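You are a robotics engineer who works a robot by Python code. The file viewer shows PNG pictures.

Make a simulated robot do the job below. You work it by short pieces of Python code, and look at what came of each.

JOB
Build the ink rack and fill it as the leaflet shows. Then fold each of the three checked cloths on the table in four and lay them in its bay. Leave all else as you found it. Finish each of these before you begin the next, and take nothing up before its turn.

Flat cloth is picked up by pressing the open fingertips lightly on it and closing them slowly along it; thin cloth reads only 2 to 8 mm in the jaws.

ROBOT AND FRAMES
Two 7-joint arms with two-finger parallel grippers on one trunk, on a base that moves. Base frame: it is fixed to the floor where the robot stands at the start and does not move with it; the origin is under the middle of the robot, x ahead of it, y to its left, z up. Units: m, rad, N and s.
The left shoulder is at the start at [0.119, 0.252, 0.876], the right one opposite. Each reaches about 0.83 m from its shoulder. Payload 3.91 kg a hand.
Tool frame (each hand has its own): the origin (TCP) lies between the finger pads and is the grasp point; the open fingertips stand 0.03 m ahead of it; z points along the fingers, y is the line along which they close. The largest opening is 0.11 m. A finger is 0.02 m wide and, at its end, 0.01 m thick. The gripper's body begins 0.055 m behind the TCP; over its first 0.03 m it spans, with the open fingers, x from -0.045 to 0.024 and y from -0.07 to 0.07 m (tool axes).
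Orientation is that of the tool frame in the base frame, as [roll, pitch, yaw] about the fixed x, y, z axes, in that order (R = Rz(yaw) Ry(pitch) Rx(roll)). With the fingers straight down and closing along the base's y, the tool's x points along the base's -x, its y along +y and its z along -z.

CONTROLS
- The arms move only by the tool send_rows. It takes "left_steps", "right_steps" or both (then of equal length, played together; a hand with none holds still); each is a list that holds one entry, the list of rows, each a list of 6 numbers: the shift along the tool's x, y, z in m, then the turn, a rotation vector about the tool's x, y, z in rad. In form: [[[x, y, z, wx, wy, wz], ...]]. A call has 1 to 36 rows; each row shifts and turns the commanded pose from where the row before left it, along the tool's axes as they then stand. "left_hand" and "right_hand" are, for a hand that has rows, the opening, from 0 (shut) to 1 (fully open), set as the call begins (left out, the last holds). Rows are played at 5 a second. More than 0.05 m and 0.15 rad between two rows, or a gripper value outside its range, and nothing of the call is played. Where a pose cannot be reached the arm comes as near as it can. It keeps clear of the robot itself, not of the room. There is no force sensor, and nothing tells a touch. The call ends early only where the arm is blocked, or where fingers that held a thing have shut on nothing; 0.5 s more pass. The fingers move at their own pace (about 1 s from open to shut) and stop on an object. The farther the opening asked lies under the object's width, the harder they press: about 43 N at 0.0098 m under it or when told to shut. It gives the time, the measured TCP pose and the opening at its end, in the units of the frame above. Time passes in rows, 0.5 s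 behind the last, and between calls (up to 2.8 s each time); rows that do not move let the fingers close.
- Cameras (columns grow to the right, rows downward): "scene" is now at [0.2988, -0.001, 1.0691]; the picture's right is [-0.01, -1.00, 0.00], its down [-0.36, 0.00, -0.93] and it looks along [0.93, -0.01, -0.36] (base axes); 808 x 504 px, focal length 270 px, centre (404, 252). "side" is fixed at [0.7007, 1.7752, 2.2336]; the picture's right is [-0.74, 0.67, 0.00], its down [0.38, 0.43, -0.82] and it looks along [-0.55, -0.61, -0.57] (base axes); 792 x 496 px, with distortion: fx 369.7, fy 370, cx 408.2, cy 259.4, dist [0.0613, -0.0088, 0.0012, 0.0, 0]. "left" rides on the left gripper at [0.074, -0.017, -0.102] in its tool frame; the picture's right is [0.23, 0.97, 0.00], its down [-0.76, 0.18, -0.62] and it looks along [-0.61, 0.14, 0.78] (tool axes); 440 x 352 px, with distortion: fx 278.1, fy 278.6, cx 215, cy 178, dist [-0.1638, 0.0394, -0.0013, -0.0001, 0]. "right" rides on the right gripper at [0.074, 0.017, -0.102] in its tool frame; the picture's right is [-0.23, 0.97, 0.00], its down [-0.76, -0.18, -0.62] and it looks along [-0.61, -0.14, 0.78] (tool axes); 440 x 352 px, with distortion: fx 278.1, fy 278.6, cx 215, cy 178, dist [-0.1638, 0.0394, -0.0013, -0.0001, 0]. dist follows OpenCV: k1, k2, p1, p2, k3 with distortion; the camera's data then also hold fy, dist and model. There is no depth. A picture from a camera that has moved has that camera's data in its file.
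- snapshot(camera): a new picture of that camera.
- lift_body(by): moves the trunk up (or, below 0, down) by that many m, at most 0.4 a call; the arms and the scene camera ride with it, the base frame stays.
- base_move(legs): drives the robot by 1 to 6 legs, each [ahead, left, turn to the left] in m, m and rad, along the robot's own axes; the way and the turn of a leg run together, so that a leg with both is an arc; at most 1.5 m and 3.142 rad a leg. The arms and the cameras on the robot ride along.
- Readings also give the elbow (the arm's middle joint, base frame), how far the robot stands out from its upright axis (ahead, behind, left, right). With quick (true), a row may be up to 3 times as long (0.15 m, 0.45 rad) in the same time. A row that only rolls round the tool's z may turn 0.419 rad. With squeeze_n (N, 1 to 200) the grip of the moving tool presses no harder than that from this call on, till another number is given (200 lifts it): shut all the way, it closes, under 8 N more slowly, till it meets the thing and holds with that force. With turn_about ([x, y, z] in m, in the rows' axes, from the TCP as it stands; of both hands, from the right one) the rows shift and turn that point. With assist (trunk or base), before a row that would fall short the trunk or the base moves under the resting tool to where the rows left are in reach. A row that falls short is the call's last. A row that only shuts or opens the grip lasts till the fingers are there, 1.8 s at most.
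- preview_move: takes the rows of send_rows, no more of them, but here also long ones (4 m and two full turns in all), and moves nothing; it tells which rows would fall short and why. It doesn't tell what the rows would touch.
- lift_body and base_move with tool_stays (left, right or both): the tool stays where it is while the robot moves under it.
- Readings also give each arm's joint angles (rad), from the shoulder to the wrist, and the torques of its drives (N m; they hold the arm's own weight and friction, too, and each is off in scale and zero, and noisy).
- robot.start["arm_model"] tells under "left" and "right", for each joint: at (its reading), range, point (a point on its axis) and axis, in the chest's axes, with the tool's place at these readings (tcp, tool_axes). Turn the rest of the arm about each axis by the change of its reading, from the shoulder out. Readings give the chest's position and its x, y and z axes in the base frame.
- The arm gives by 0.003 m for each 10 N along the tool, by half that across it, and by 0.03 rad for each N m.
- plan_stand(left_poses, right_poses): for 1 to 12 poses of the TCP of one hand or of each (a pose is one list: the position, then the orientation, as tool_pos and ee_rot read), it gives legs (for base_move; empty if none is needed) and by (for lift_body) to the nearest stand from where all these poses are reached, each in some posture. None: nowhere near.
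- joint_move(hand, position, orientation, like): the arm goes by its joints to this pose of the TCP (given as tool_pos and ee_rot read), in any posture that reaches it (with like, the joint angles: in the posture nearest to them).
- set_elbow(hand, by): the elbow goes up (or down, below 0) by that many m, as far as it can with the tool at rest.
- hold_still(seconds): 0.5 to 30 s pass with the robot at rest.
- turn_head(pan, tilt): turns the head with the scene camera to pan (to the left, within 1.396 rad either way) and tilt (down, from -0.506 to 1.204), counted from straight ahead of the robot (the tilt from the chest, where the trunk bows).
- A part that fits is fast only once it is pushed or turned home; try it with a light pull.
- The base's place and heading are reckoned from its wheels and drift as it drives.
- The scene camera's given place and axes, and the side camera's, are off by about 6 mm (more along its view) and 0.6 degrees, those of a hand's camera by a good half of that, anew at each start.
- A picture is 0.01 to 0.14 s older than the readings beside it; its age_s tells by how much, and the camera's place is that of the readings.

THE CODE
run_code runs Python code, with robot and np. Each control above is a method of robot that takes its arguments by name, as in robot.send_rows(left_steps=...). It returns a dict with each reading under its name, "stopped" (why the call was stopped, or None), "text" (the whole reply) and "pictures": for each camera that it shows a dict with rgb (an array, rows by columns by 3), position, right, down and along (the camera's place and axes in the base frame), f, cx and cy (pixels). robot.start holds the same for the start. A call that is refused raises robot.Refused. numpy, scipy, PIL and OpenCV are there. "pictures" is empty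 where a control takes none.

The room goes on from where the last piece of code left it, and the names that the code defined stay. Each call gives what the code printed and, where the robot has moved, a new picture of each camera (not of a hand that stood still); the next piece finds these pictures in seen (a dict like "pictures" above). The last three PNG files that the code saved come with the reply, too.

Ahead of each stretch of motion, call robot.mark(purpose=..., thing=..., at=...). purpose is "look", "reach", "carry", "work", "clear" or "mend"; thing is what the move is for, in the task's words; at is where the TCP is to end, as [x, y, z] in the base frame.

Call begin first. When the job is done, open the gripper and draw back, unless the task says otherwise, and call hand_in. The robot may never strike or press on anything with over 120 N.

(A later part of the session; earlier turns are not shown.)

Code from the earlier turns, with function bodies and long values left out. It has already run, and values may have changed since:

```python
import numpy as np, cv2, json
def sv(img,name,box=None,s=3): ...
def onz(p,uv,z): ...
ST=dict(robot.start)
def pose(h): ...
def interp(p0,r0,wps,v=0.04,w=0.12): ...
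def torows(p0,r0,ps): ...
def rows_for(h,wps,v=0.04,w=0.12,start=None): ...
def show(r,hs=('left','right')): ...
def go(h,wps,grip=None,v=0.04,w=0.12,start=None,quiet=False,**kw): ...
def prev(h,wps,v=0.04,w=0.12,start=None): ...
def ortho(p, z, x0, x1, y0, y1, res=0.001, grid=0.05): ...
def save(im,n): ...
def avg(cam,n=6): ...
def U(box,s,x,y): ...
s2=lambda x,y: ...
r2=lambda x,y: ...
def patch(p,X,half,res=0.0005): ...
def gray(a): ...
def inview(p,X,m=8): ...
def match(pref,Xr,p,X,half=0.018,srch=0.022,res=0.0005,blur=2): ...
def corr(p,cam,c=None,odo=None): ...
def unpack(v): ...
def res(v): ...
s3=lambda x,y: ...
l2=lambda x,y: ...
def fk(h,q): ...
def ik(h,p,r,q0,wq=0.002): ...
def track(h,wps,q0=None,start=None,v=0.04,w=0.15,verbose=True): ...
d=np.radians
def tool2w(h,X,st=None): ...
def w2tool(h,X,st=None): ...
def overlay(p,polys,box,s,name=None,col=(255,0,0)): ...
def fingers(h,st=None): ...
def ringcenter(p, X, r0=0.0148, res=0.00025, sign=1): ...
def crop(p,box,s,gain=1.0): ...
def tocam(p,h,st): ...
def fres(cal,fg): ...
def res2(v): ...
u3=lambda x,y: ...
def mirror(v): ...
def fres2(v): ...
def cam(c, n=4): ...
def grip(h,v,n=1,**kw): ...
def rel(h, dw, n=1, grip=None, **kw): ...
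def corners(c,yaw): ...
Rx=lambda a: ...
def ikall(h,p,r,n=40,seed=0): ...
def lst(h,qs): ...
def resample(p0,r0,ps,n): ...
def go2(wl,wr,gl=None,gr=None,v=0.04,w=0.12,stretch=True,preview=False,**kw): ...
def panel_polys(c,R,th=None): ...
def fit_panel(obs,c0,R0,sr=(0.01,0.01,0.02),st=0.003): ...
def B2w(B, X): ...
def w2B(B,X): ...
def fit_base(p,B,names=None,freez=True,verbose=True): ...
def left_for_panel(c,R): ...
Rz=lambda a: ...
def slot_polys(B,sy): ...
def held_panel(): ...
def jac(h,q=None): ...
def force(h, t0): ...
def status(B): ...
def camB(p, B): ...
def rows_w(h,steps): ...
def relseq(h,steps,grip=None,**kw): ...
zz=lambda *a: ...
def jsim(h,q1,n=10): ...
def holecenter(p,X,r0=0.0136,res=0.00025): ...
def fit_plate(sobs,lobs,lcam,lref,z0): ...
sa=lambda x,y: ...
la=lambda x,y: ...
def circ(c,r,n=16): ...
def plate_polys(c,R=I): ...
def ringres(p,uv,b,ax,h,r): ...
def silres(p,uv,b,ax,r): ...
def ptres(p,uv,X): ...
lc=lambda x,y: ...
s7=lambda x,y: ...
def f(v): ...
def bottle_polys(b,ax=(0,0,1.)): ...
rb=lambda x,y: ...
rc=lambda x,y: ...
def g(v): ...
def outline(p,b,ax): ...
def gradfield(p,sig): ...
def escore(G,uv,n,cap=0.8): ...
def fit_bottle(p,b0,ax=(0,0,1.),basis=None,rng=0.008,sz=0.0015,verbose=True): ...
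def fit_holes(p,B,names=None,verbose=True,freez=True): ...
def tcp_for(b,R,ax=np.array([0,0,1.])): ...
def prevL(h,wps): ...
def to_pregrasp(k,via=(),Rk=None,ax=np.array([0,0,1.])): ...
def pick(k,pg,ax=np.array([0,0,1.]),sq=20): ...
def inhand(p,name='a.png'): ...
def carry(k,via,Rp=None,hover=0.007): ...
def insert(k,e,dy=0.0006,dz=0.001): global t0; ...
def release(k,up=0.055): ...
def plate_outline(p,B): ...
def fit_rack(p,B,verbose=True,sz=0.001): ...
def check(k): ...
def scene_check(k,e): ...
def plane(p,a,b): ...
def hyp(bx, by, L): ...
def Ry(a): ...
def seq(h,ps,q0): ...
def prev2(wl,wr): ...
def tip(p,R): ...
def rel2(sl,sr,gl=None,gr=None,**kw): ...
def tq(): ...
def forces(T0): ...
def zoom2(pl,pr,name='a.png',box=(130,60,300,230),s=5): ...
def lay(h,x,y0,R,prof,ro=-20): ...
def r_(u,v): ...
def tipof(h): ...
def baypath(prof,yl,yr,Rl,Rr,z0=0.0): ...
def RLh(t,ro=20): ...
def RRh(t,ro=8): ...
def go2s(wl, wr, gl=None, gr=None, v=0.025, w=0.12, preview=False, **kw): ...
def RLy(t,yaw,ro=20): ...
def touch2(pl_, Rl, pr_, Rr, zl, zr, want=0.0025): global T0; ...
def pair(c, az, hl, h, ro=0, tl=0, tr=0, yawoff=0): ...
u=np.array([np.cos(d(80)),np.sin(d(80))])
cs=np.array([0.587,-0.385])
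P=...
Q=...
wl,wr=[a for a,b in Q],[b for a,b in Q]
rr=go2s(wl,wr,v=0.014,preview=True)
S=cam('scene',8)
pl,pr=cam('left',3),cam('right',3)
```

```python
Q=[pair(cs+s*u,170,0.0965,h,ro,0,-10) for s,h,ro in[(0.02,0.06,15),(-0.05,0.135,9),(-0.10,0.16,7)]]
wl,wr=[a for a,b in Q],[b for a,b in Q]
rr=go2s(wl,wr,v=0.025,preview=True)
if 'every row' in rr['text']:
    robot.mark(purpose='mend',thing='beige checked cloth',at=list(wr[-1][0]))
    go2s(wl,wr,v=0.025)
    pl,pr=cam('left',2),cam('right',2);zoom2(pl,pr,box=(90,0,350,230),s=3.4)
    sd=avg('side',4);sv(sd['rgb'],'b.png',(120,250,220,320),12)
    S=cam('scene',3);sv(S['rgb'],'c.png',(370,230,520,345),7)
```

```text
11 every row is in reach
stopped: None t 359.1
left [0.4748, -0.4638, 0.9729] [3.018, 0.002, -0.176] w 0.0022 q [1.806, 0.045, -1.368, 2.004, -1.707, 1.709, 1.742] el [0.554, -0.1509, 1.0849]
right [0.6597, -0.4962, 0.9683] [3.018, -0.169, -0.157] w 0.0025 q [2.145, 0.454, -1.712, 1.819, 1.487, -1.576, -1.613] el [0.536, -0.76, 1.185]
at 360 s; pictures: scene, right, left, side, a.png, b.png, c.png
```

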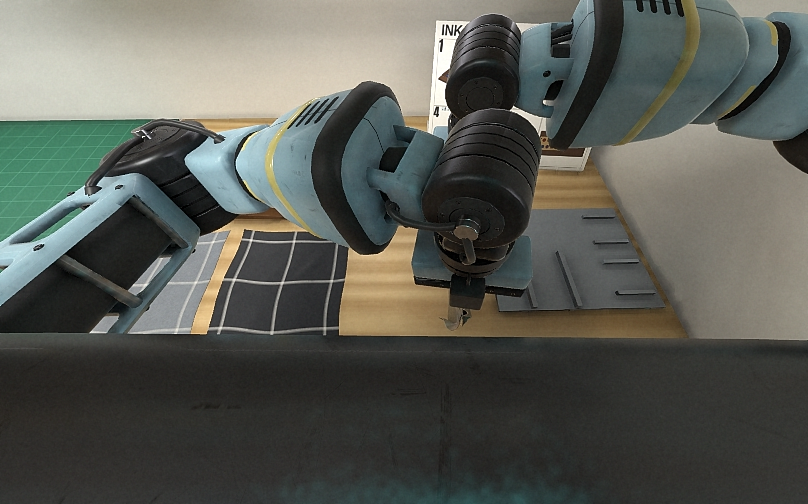

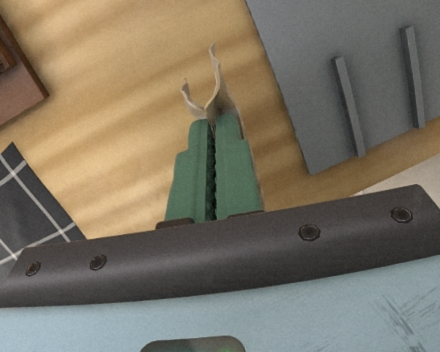

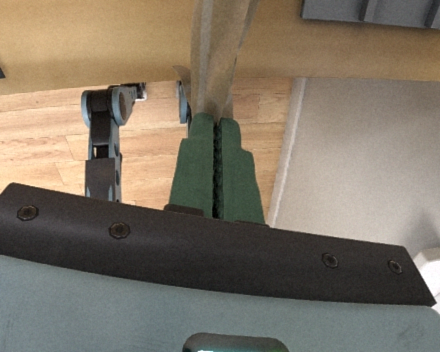

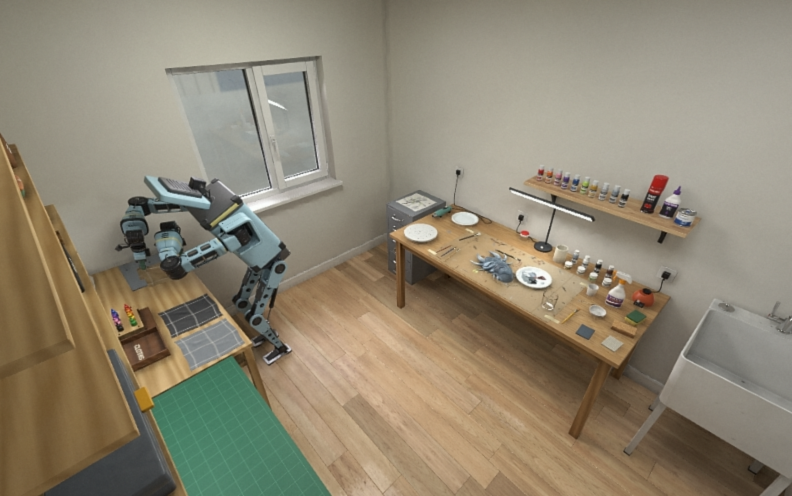

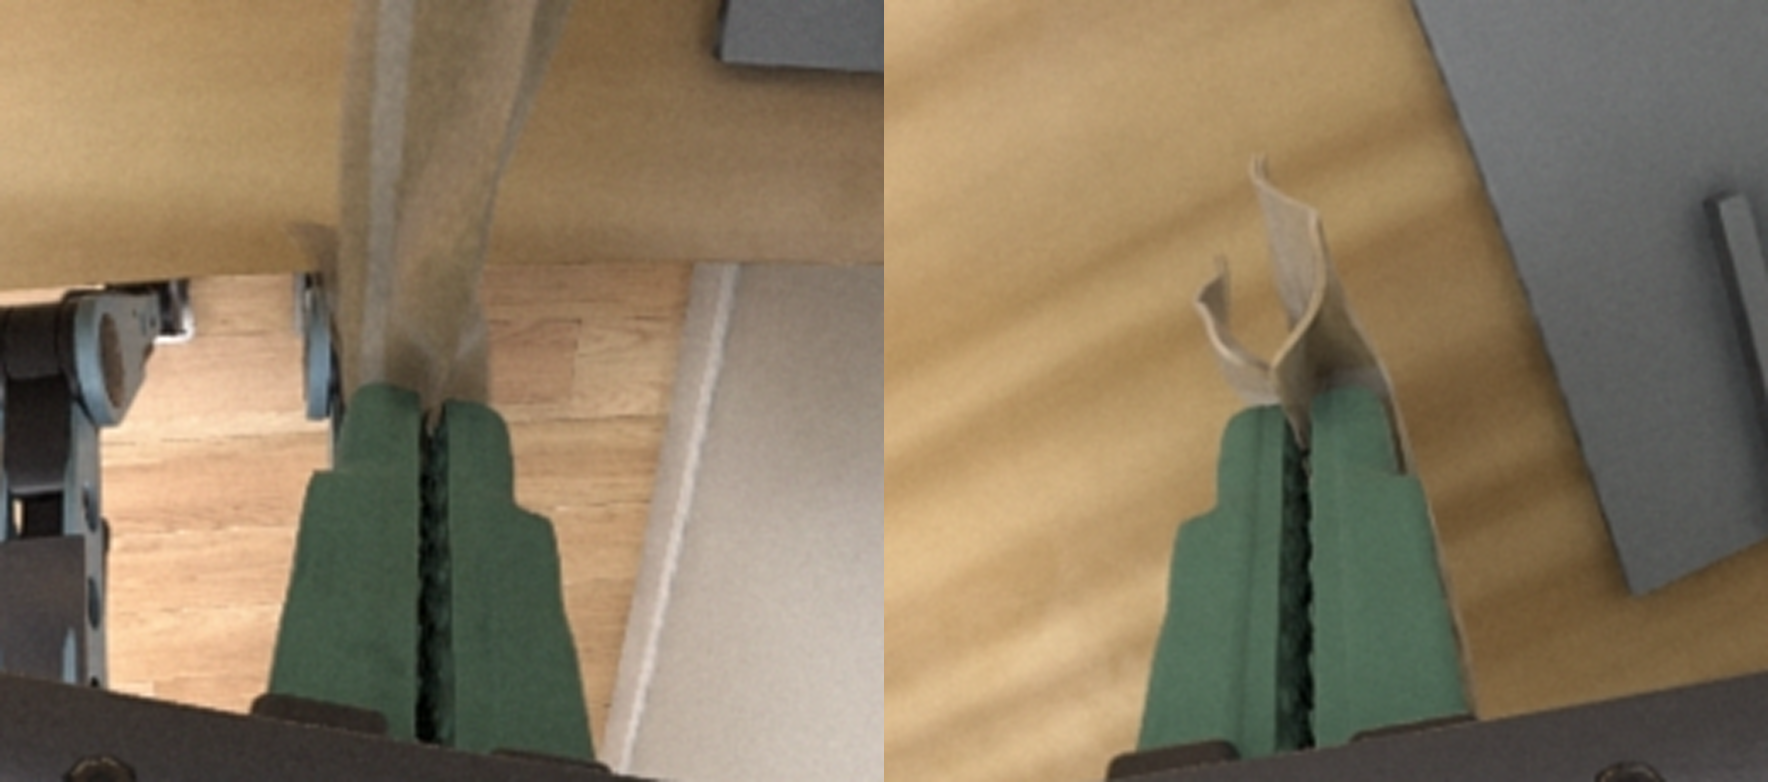

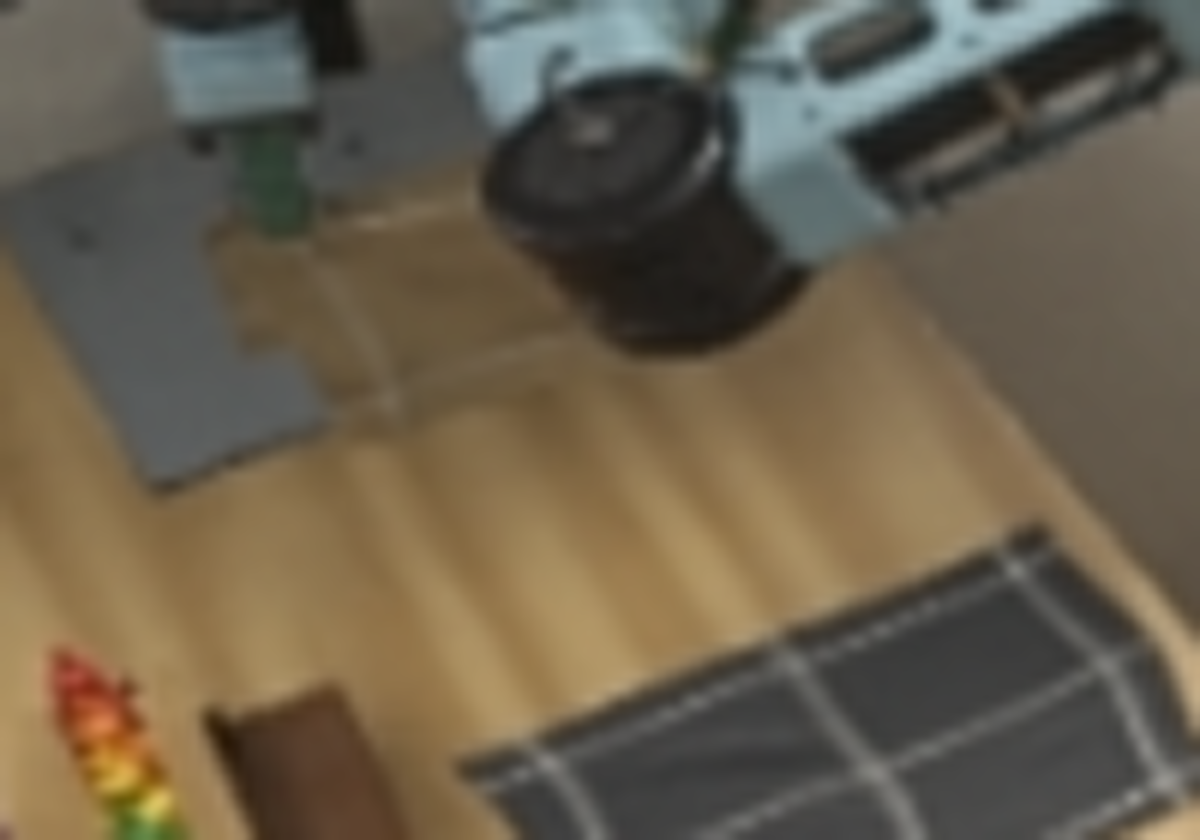

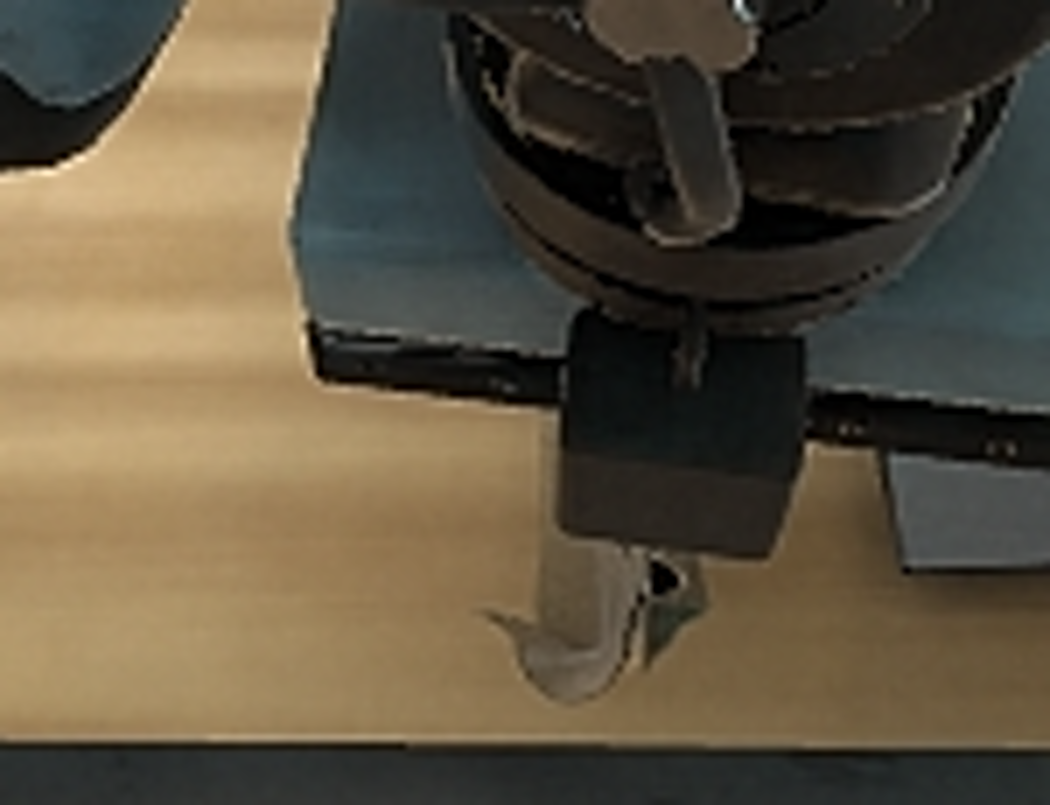

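```python
from PIL import Image
ps={c:robot.snapshot(camera=c)['pictures'][c] for c in ['scene','left','right','side']}
Image.fromarray(ps['scene']['rgb']).resize((1616,1008),Image.LANCZOS).save('a.png')
Image.fromarray(np.hstack([ps['left']['rgb'],ps['right']['rgb']])).resize((1760,704),Image.LANCZOS).save('b.png')
Image.fromarray(ps['side']['rgb']).resize((1584,992),Image.LANCZOS).save('c.png')
```

```text
at 362 s; pictures: a.png, b.png, c.png
```

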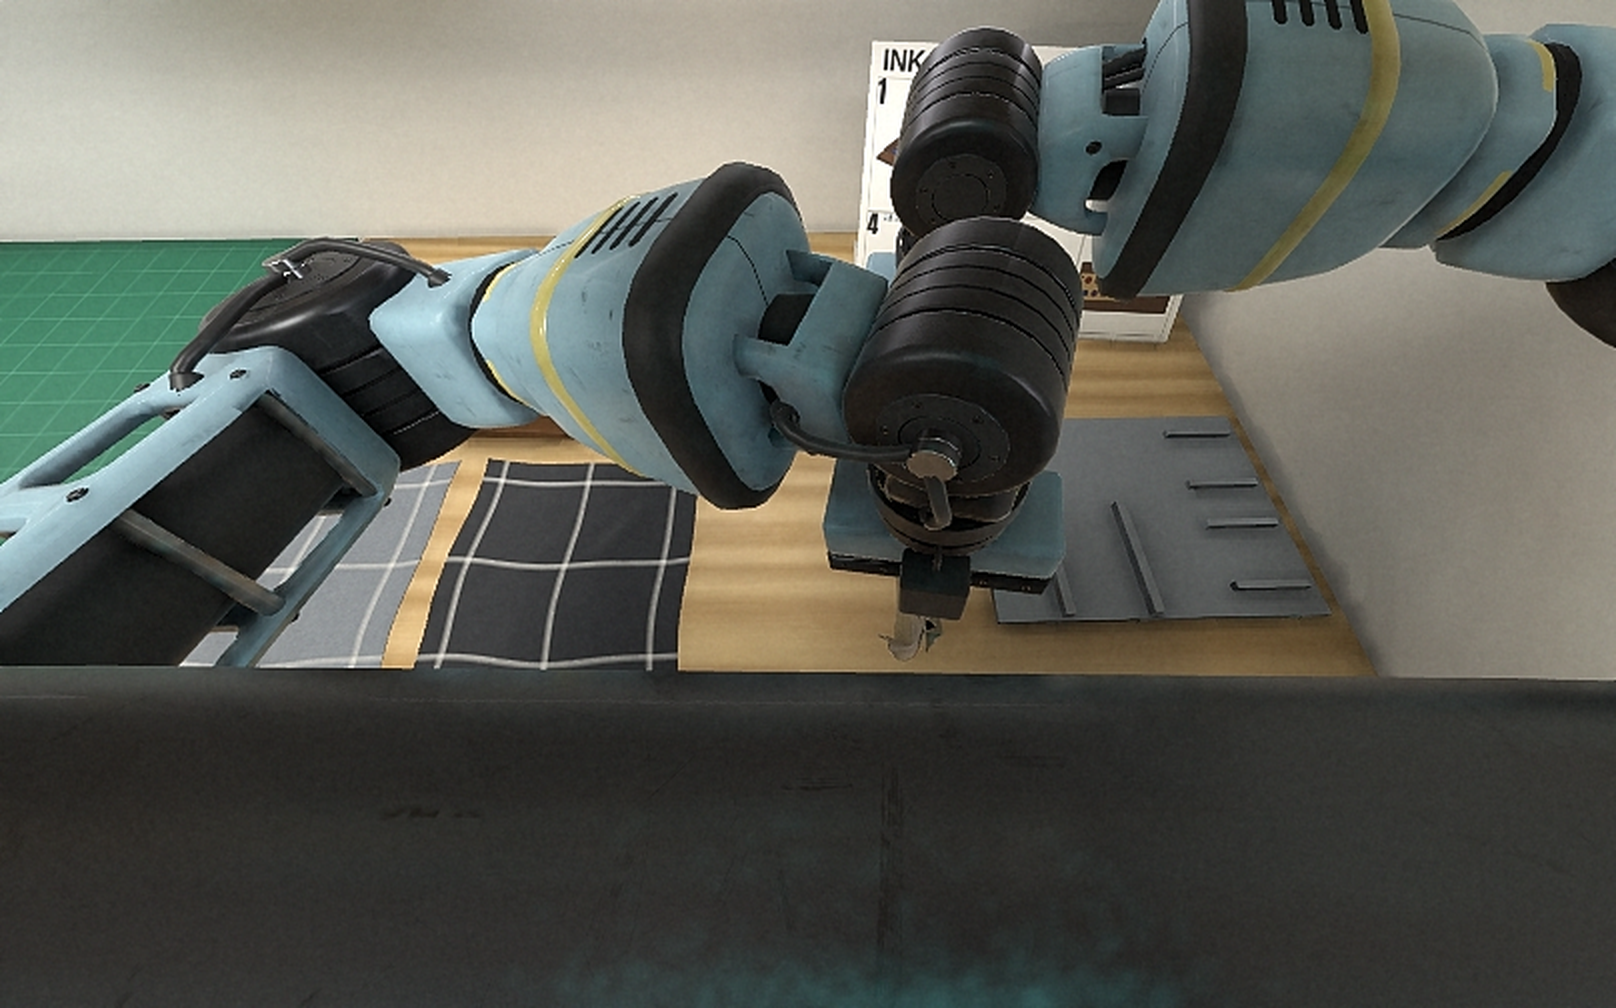

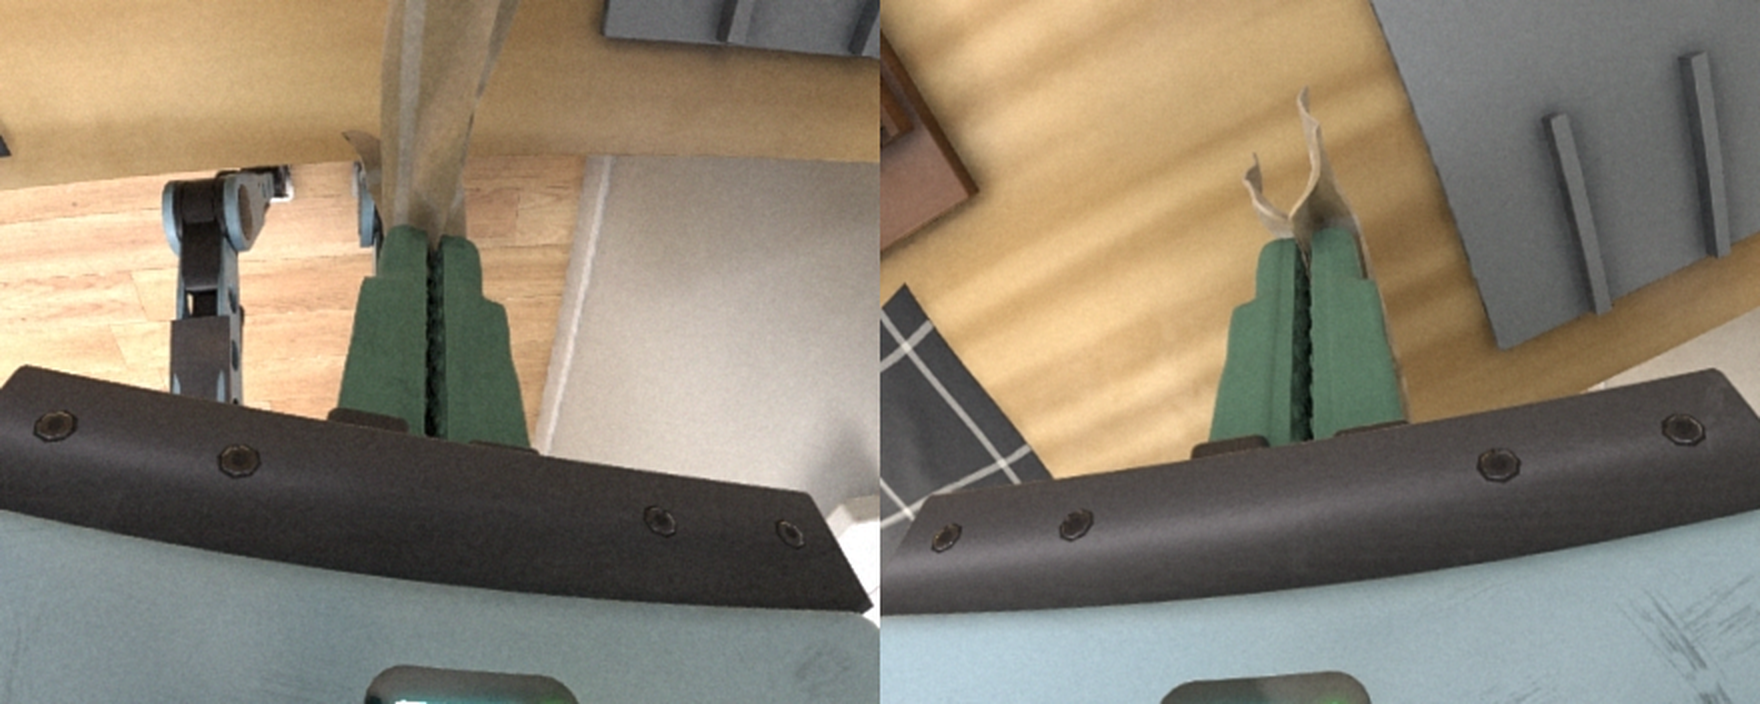

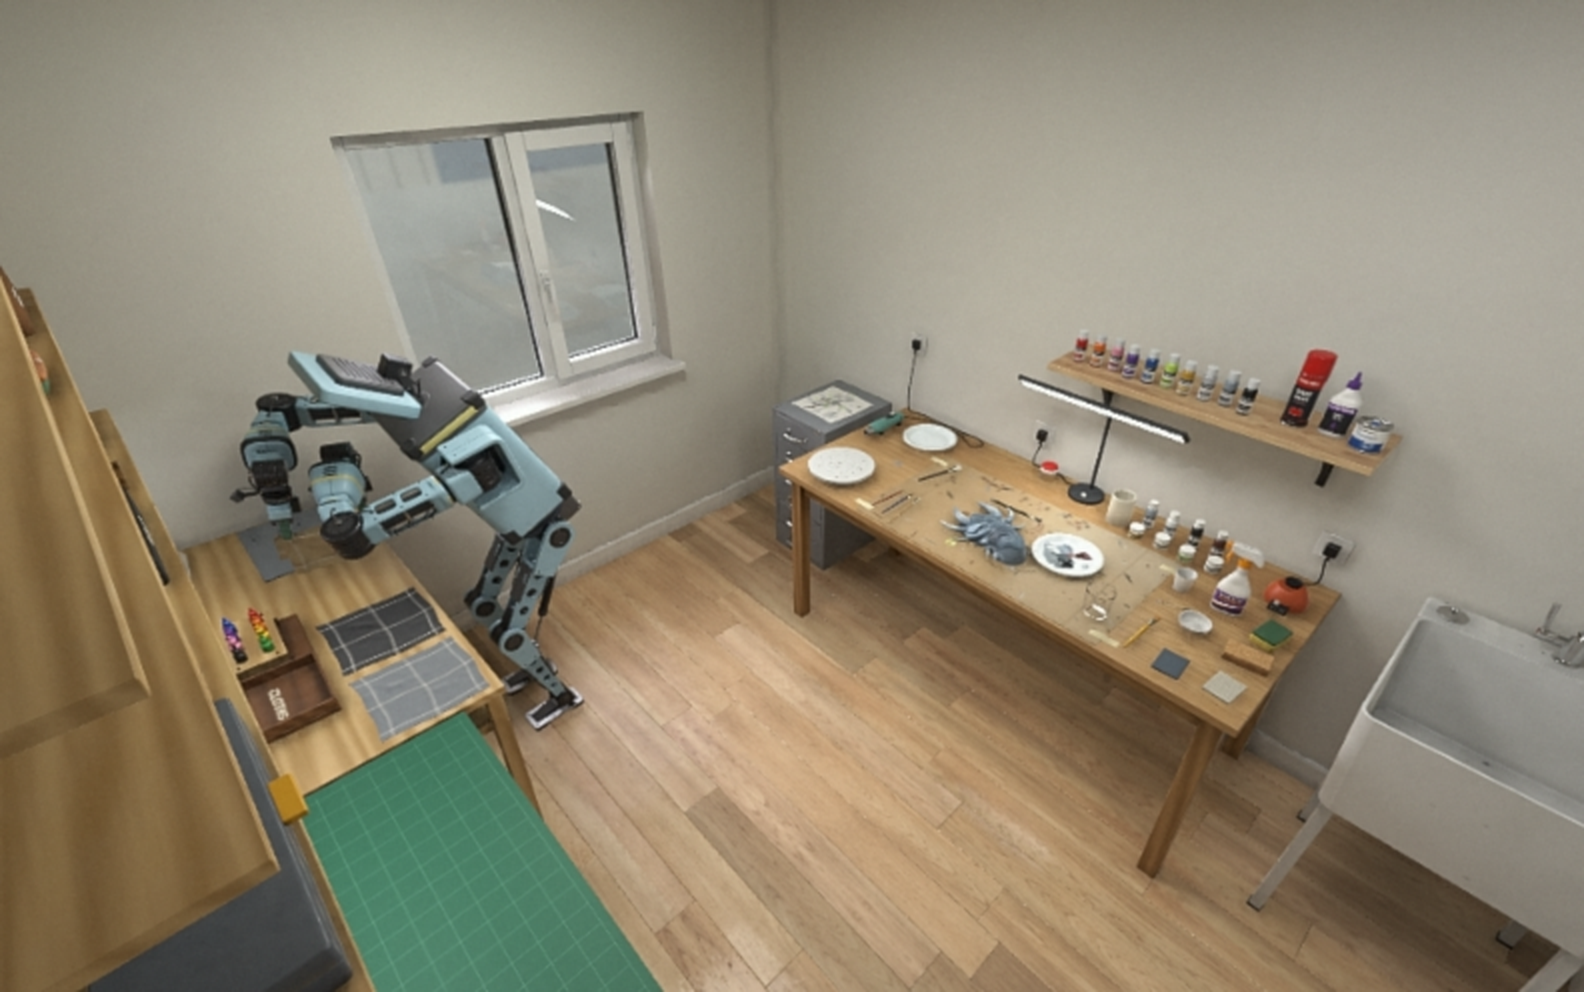

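```python
pl=cam('left',6);pr=cam('right',6);psn=cam('scene',6)
zoom2(pl,pr,'a.png',box=(140,20,300,230),s=5)
sv(psn['rgb'],'b.png',box=(400,240,540,340),s=10)
p=avg('side',8);sv(p['rgb'],'c.png',box=(105,225,205,305),s=14)
print(pose('left')[0],pose('right')[0],tipof('left'),tipof('right'),cs,u)
print({k:v for k,v in ST.items() if 'joint' in k or 'elbow' in k or 'grip' in k or 'open' in k})
```

```text
[ 0.4748 -0.4638  0.9729] [ 0.6597 -0.4962  0.9683] [ 0.4741 -0.4674  0.9431] [ 0.6641 -0.5006  0.939 ] [ 0.587 -0.385] [0.1736 0.9848]
{'left_grip_width': 0.0022, 'left_joint angles': [1.806, 0.045, -1.368, 2.004, -1.707, 1.709, 1.742], 'left_joint torques': [14.86, -1.6, 8.85, 0.79, 0.15, -0.22, 0.05], 'left_elbow': [0.554, -0.1509, 1.0849], 'right_grip_width': 0.0025, 'right_joint angles': [2.145, 0.454, -1.712, 1.819, 1.487, -1.576, -1.613], 'right_joint torques': [17.44, -0.27, 8.54, -1.61, -0.35, -0.26, -0.05], 'right_elbow': [0.536, -0.76, 1.185], "left joints allow a turn about the tool's z of": [4.712, -1.222], "right joints allow a turn about the tool's z of": [4.538, -1.396]}
at 362 s; pictures: a.png, b.png, c.png
```

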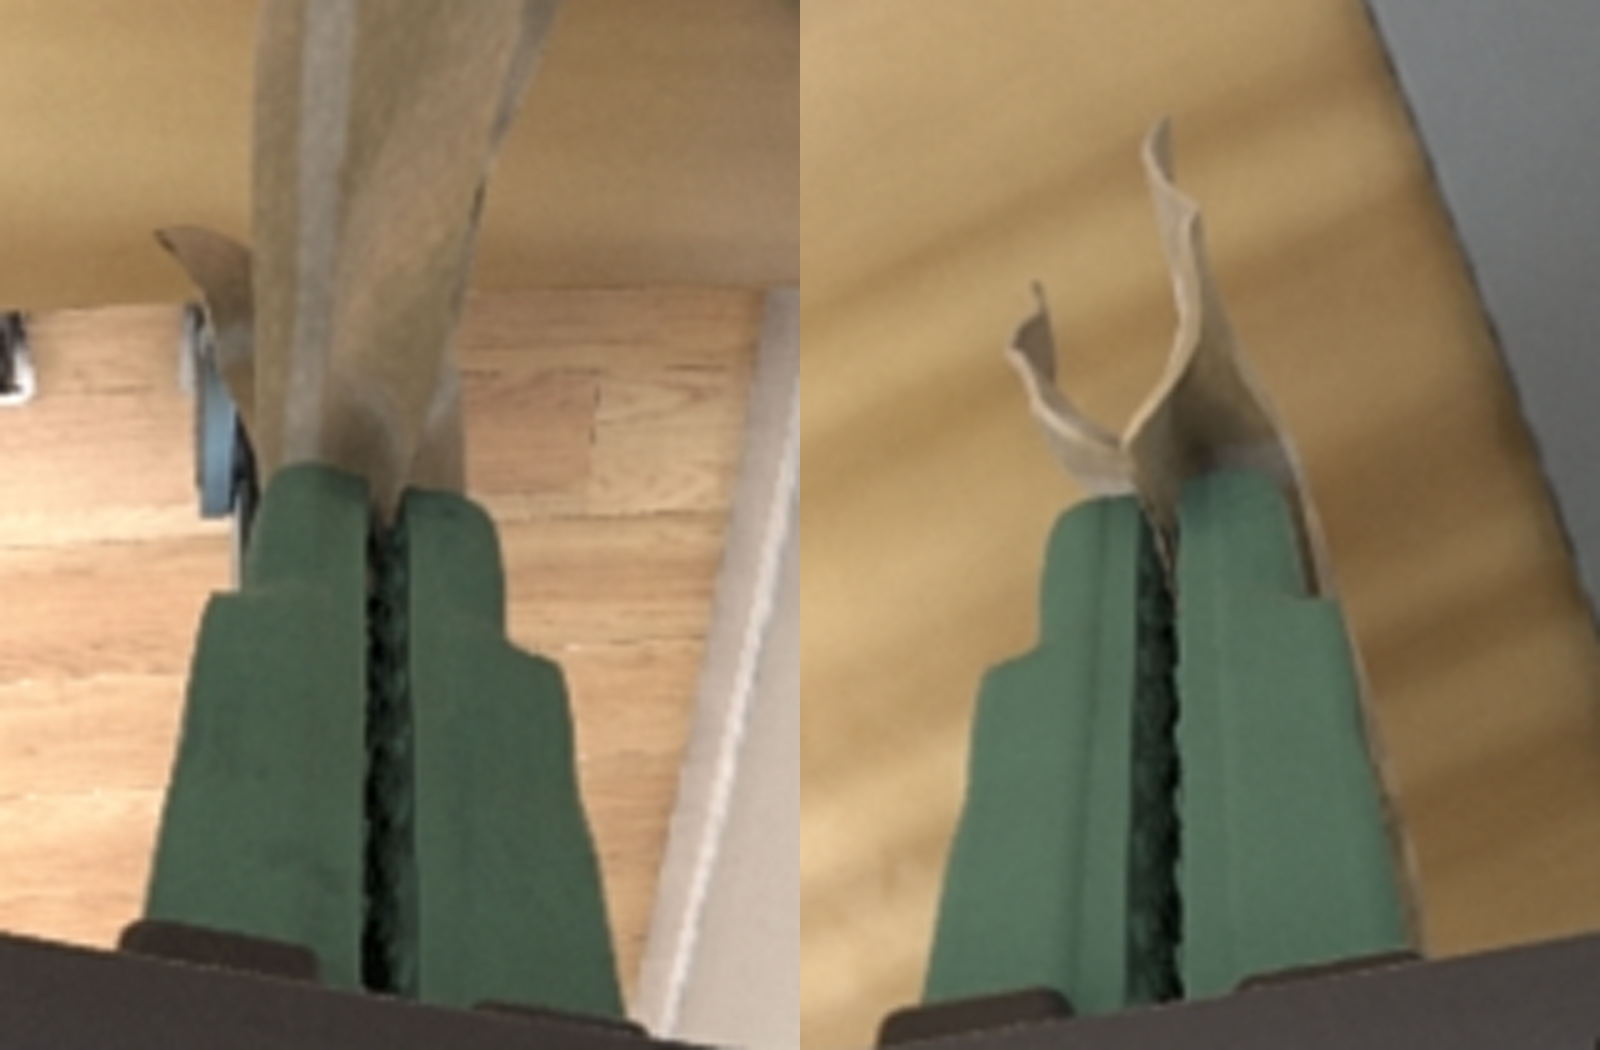

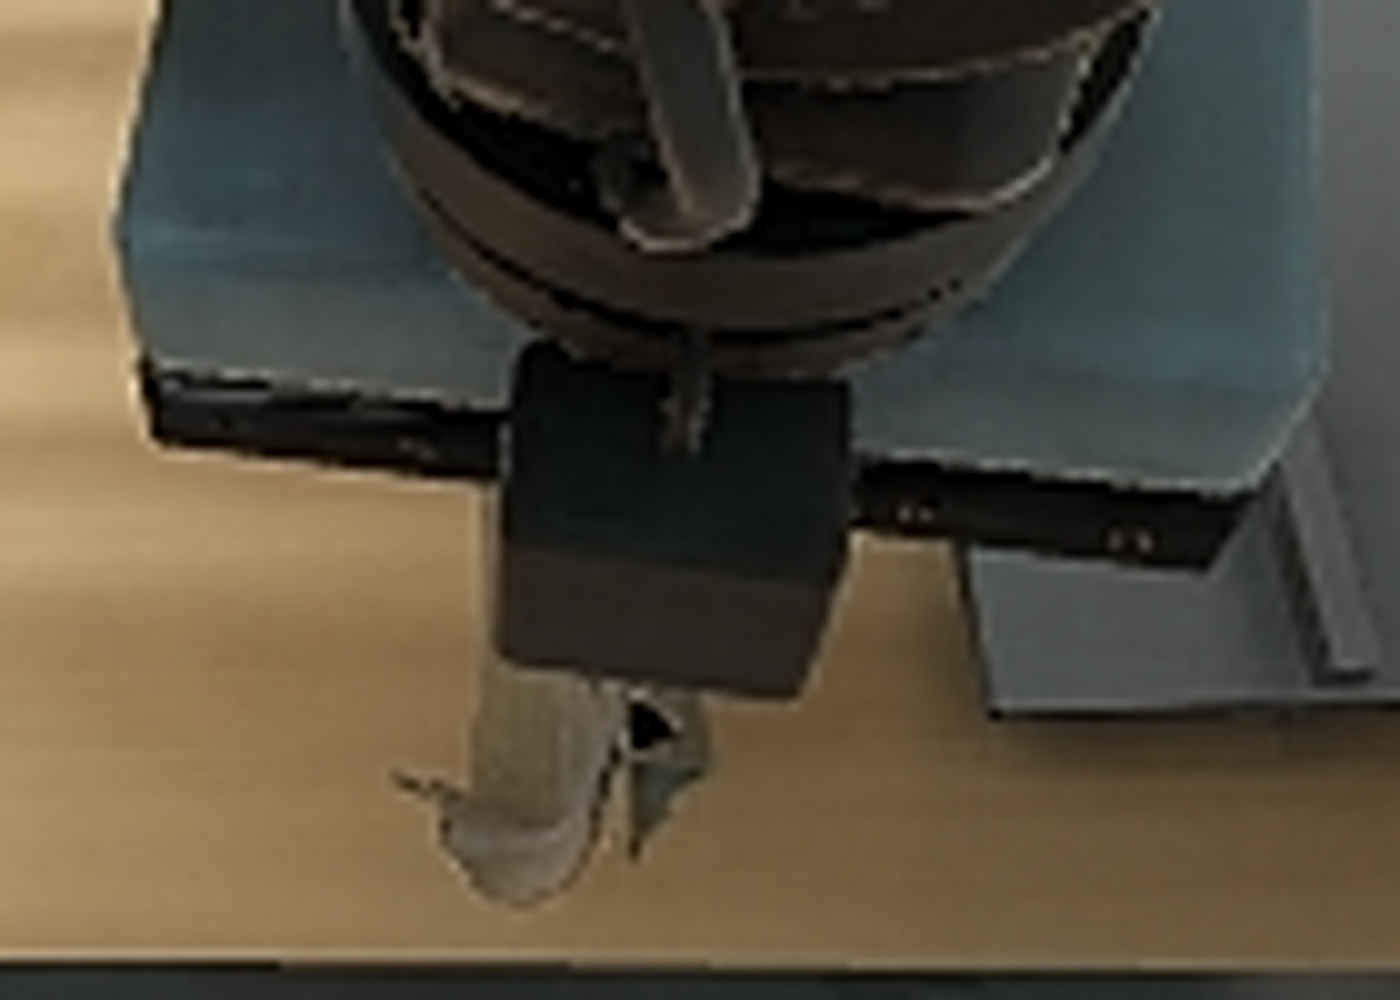

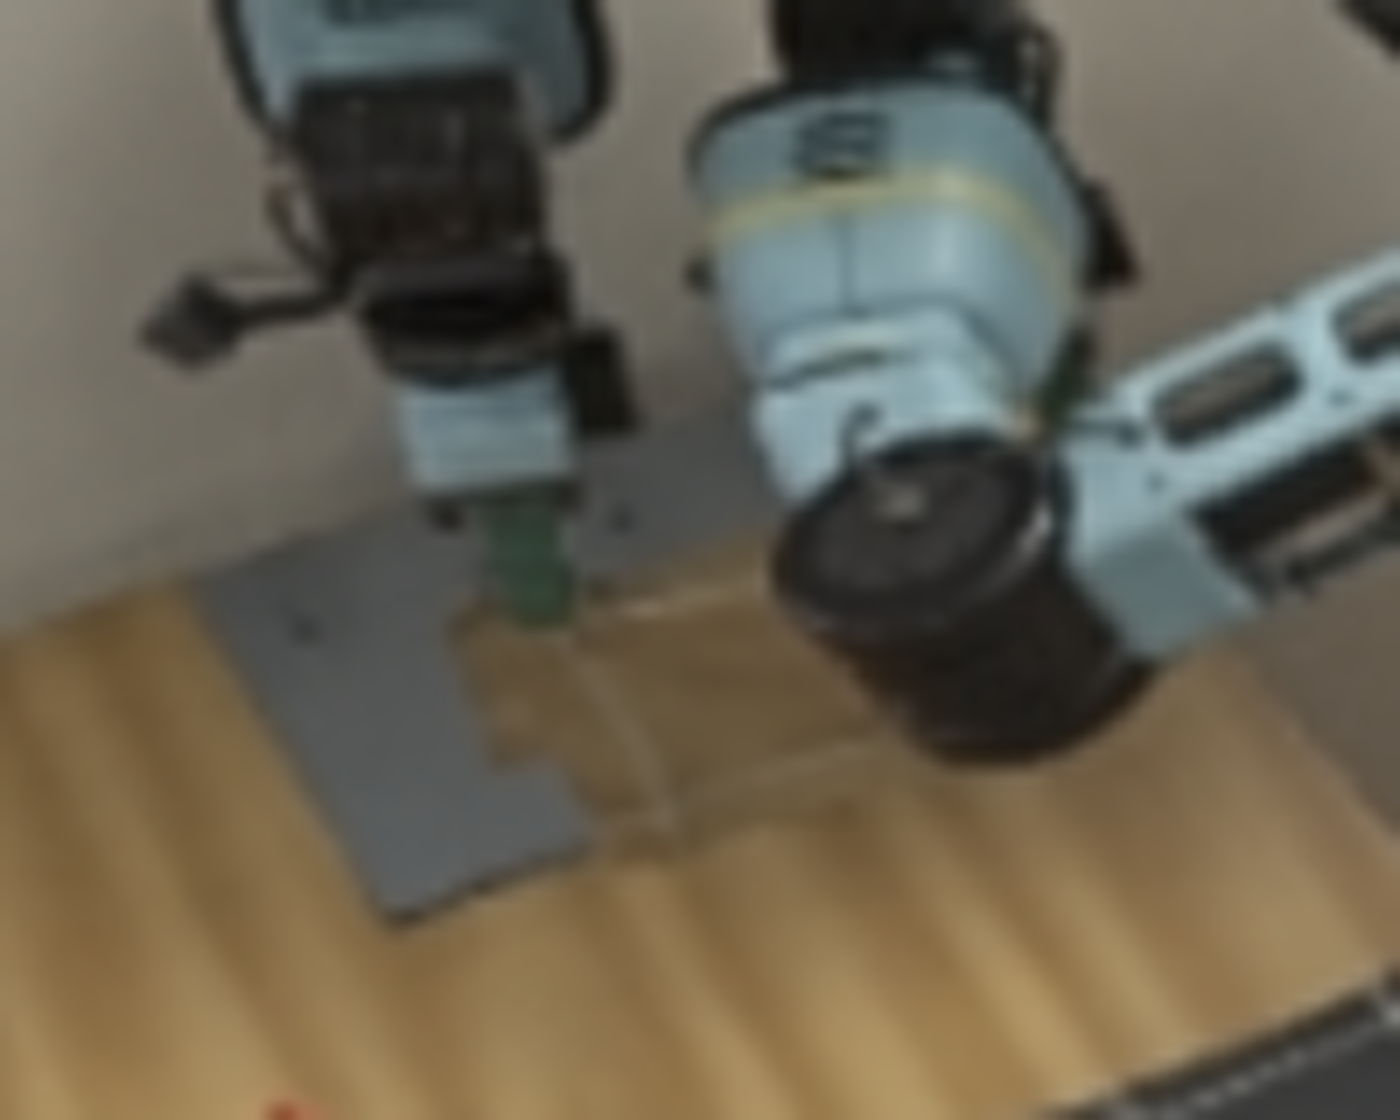

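```python
e=np.array([np.cos(d(170)),np.sin(d(170))]);t0=tipof('right')
def rel(P): return np.array([(P[:2]-t0[:2])@e,(P[:2]-t0[:2])@u,P[2]-t0[2]]).round(3)
for nm,(X,Y) in dict(a=(1420,950),b=(1340,620),c=(1300,470),d=(1245,365),e=(1195,210),corner=(1165,120),cornerP=(1037,285),ridge=(1125,445)).items():
    uv=(140+(X-800)/5,20+Y/5)
    print(nm,[rel(onz(pr,uv,z)) for z in (0.97,0.94,0.91,0.87,0.83,0.80)])
```

```text
a [array([ 0.035, -0.014,  0.031]), array([ 0.057, -0.019,  0.001]), array([ 0.079, -0.023, -0.029]), array([ 0.109, -0.029, -0.069]), array([ 0.139, -0.034, -0.109]), array([ 0.161, -0.039, -0.139])]
b [array([-0.002, -0.012,  0.031]), array([ 0.01 , -0.016,  0.001]), array([ 0.023, -0.02 , -0.029]), array([ 0.04 , -0.025, -0.069]), array([ 0.056, -0.03 , -0.109]), array([ 0.069, -0.034, -0.139])]
c [array([-0.016, -0.011,  0.031]), array([-0.007, -0.015,  0.001]), array([ 0.001, -0.018, -0.029]), array([ 0.013, -0.023, -0.069]), array([ 0.025, -0.028, -0.109]), array([ 0.034, -0.031, -0.139])]
d [array([-0.026, -0.009,  0.031]), array([-0.02 , -0.011,  0.001]), array([-0.013, -0.014, -0.029]), array([-0.005, -0.018, -0.069]), array([ 0.003, -0.022, -0.109]), array([ 0.01 , -0.025, -0.139])]
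e [array([-0.039, -0.007,  0.031]), array([-0.036, -0.01 ,  0.001]), array([-0.033, -0.012, -0.029]), array([-0.029, -0.016, -0.069]), array([-0.025, -0.019, -0.109]), array([-0.022, -0.021, -0.139])]
corner [array([-0.046, -0.007,  0.031]), array([-0.045, -0.009,  0.001]), array([-0.044, -0.011, -0.029]), array([-0.042, -0.014, -0.069]), array([-0.041, -0.017, -0.109]), array([-0.04 , -0.019, -0.139])]
cornerP [array([-0.036,  0.006,  0.031]), array([-0.032,  0.007,  0.001]), array([-0.029,  0.008, -0.029]), array([-0.024,  0.01 , -0.069]), array([-0.019,  0.011, -0.109]), array([-0.016,  0.012, -0.139])]
ridge [array([-0.022,  0.002,  0.031]), array([-0.015,  0.002,  0.001]), array([-0.007,  0.003, -0.029]), array([ 0.003,  0.003, -0.069]), array([ 0.012,  0.003, -0.109]), array([ 0.02 ,  0.003, -0.139])]
at 362 s; pictures: none, as the robot has not moved
```

```python
robot.mark(purpose='mend',thing='beige checked cloth',at=[0.58,-0.415,0.88])
P=[pair(cs+s*u,170,0.0965,h,ro,0,-10) for s,h,ro in [(-0.03,0.16,3),(0.01,0.147,0),(-0.01,0.125,-3),(-0.04,0.108,-3),(-0.033,0.09,0),(-0.031,0.07,0)]]
r=go2s([p[0] for p in P],[p[1] for p in P],v=0.018)
pl=cam('left',3);pr=cam('right',3);psn=cam('scene',3)
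zoom2(pl,pr,'a.png',box=(60,0,380,260),s=2.6)
sv(psn['rgb'],'b.png',box=(330,220,540,340),s=7)
p=avg('side',4);sv(p['rgb'],'c.png',box=(105,235,225,325),s=10)
```

```text
stopped: None t 365.0
left [0.4872, -0.3981, 0.8826] [-3.141, -0.005, -0.175] w 0.0022 q [1.758, 0.211, -1.592, 2.079, -1.836, 1.63, 1.688] el [0.5469, -0.096, 1.0622]
right [0.6723, -0.4312, 0.8787] [3.138, -0.178, -0.175] w 0.0025 q [1.983, 0.309, -1.773, 1.676, 1.332, -1.367, -1.552] el [0.5519, -0.7139, 1.1309]
at 365 s; pictures: scene, right, left, side, a.png, b.png, c.png
```

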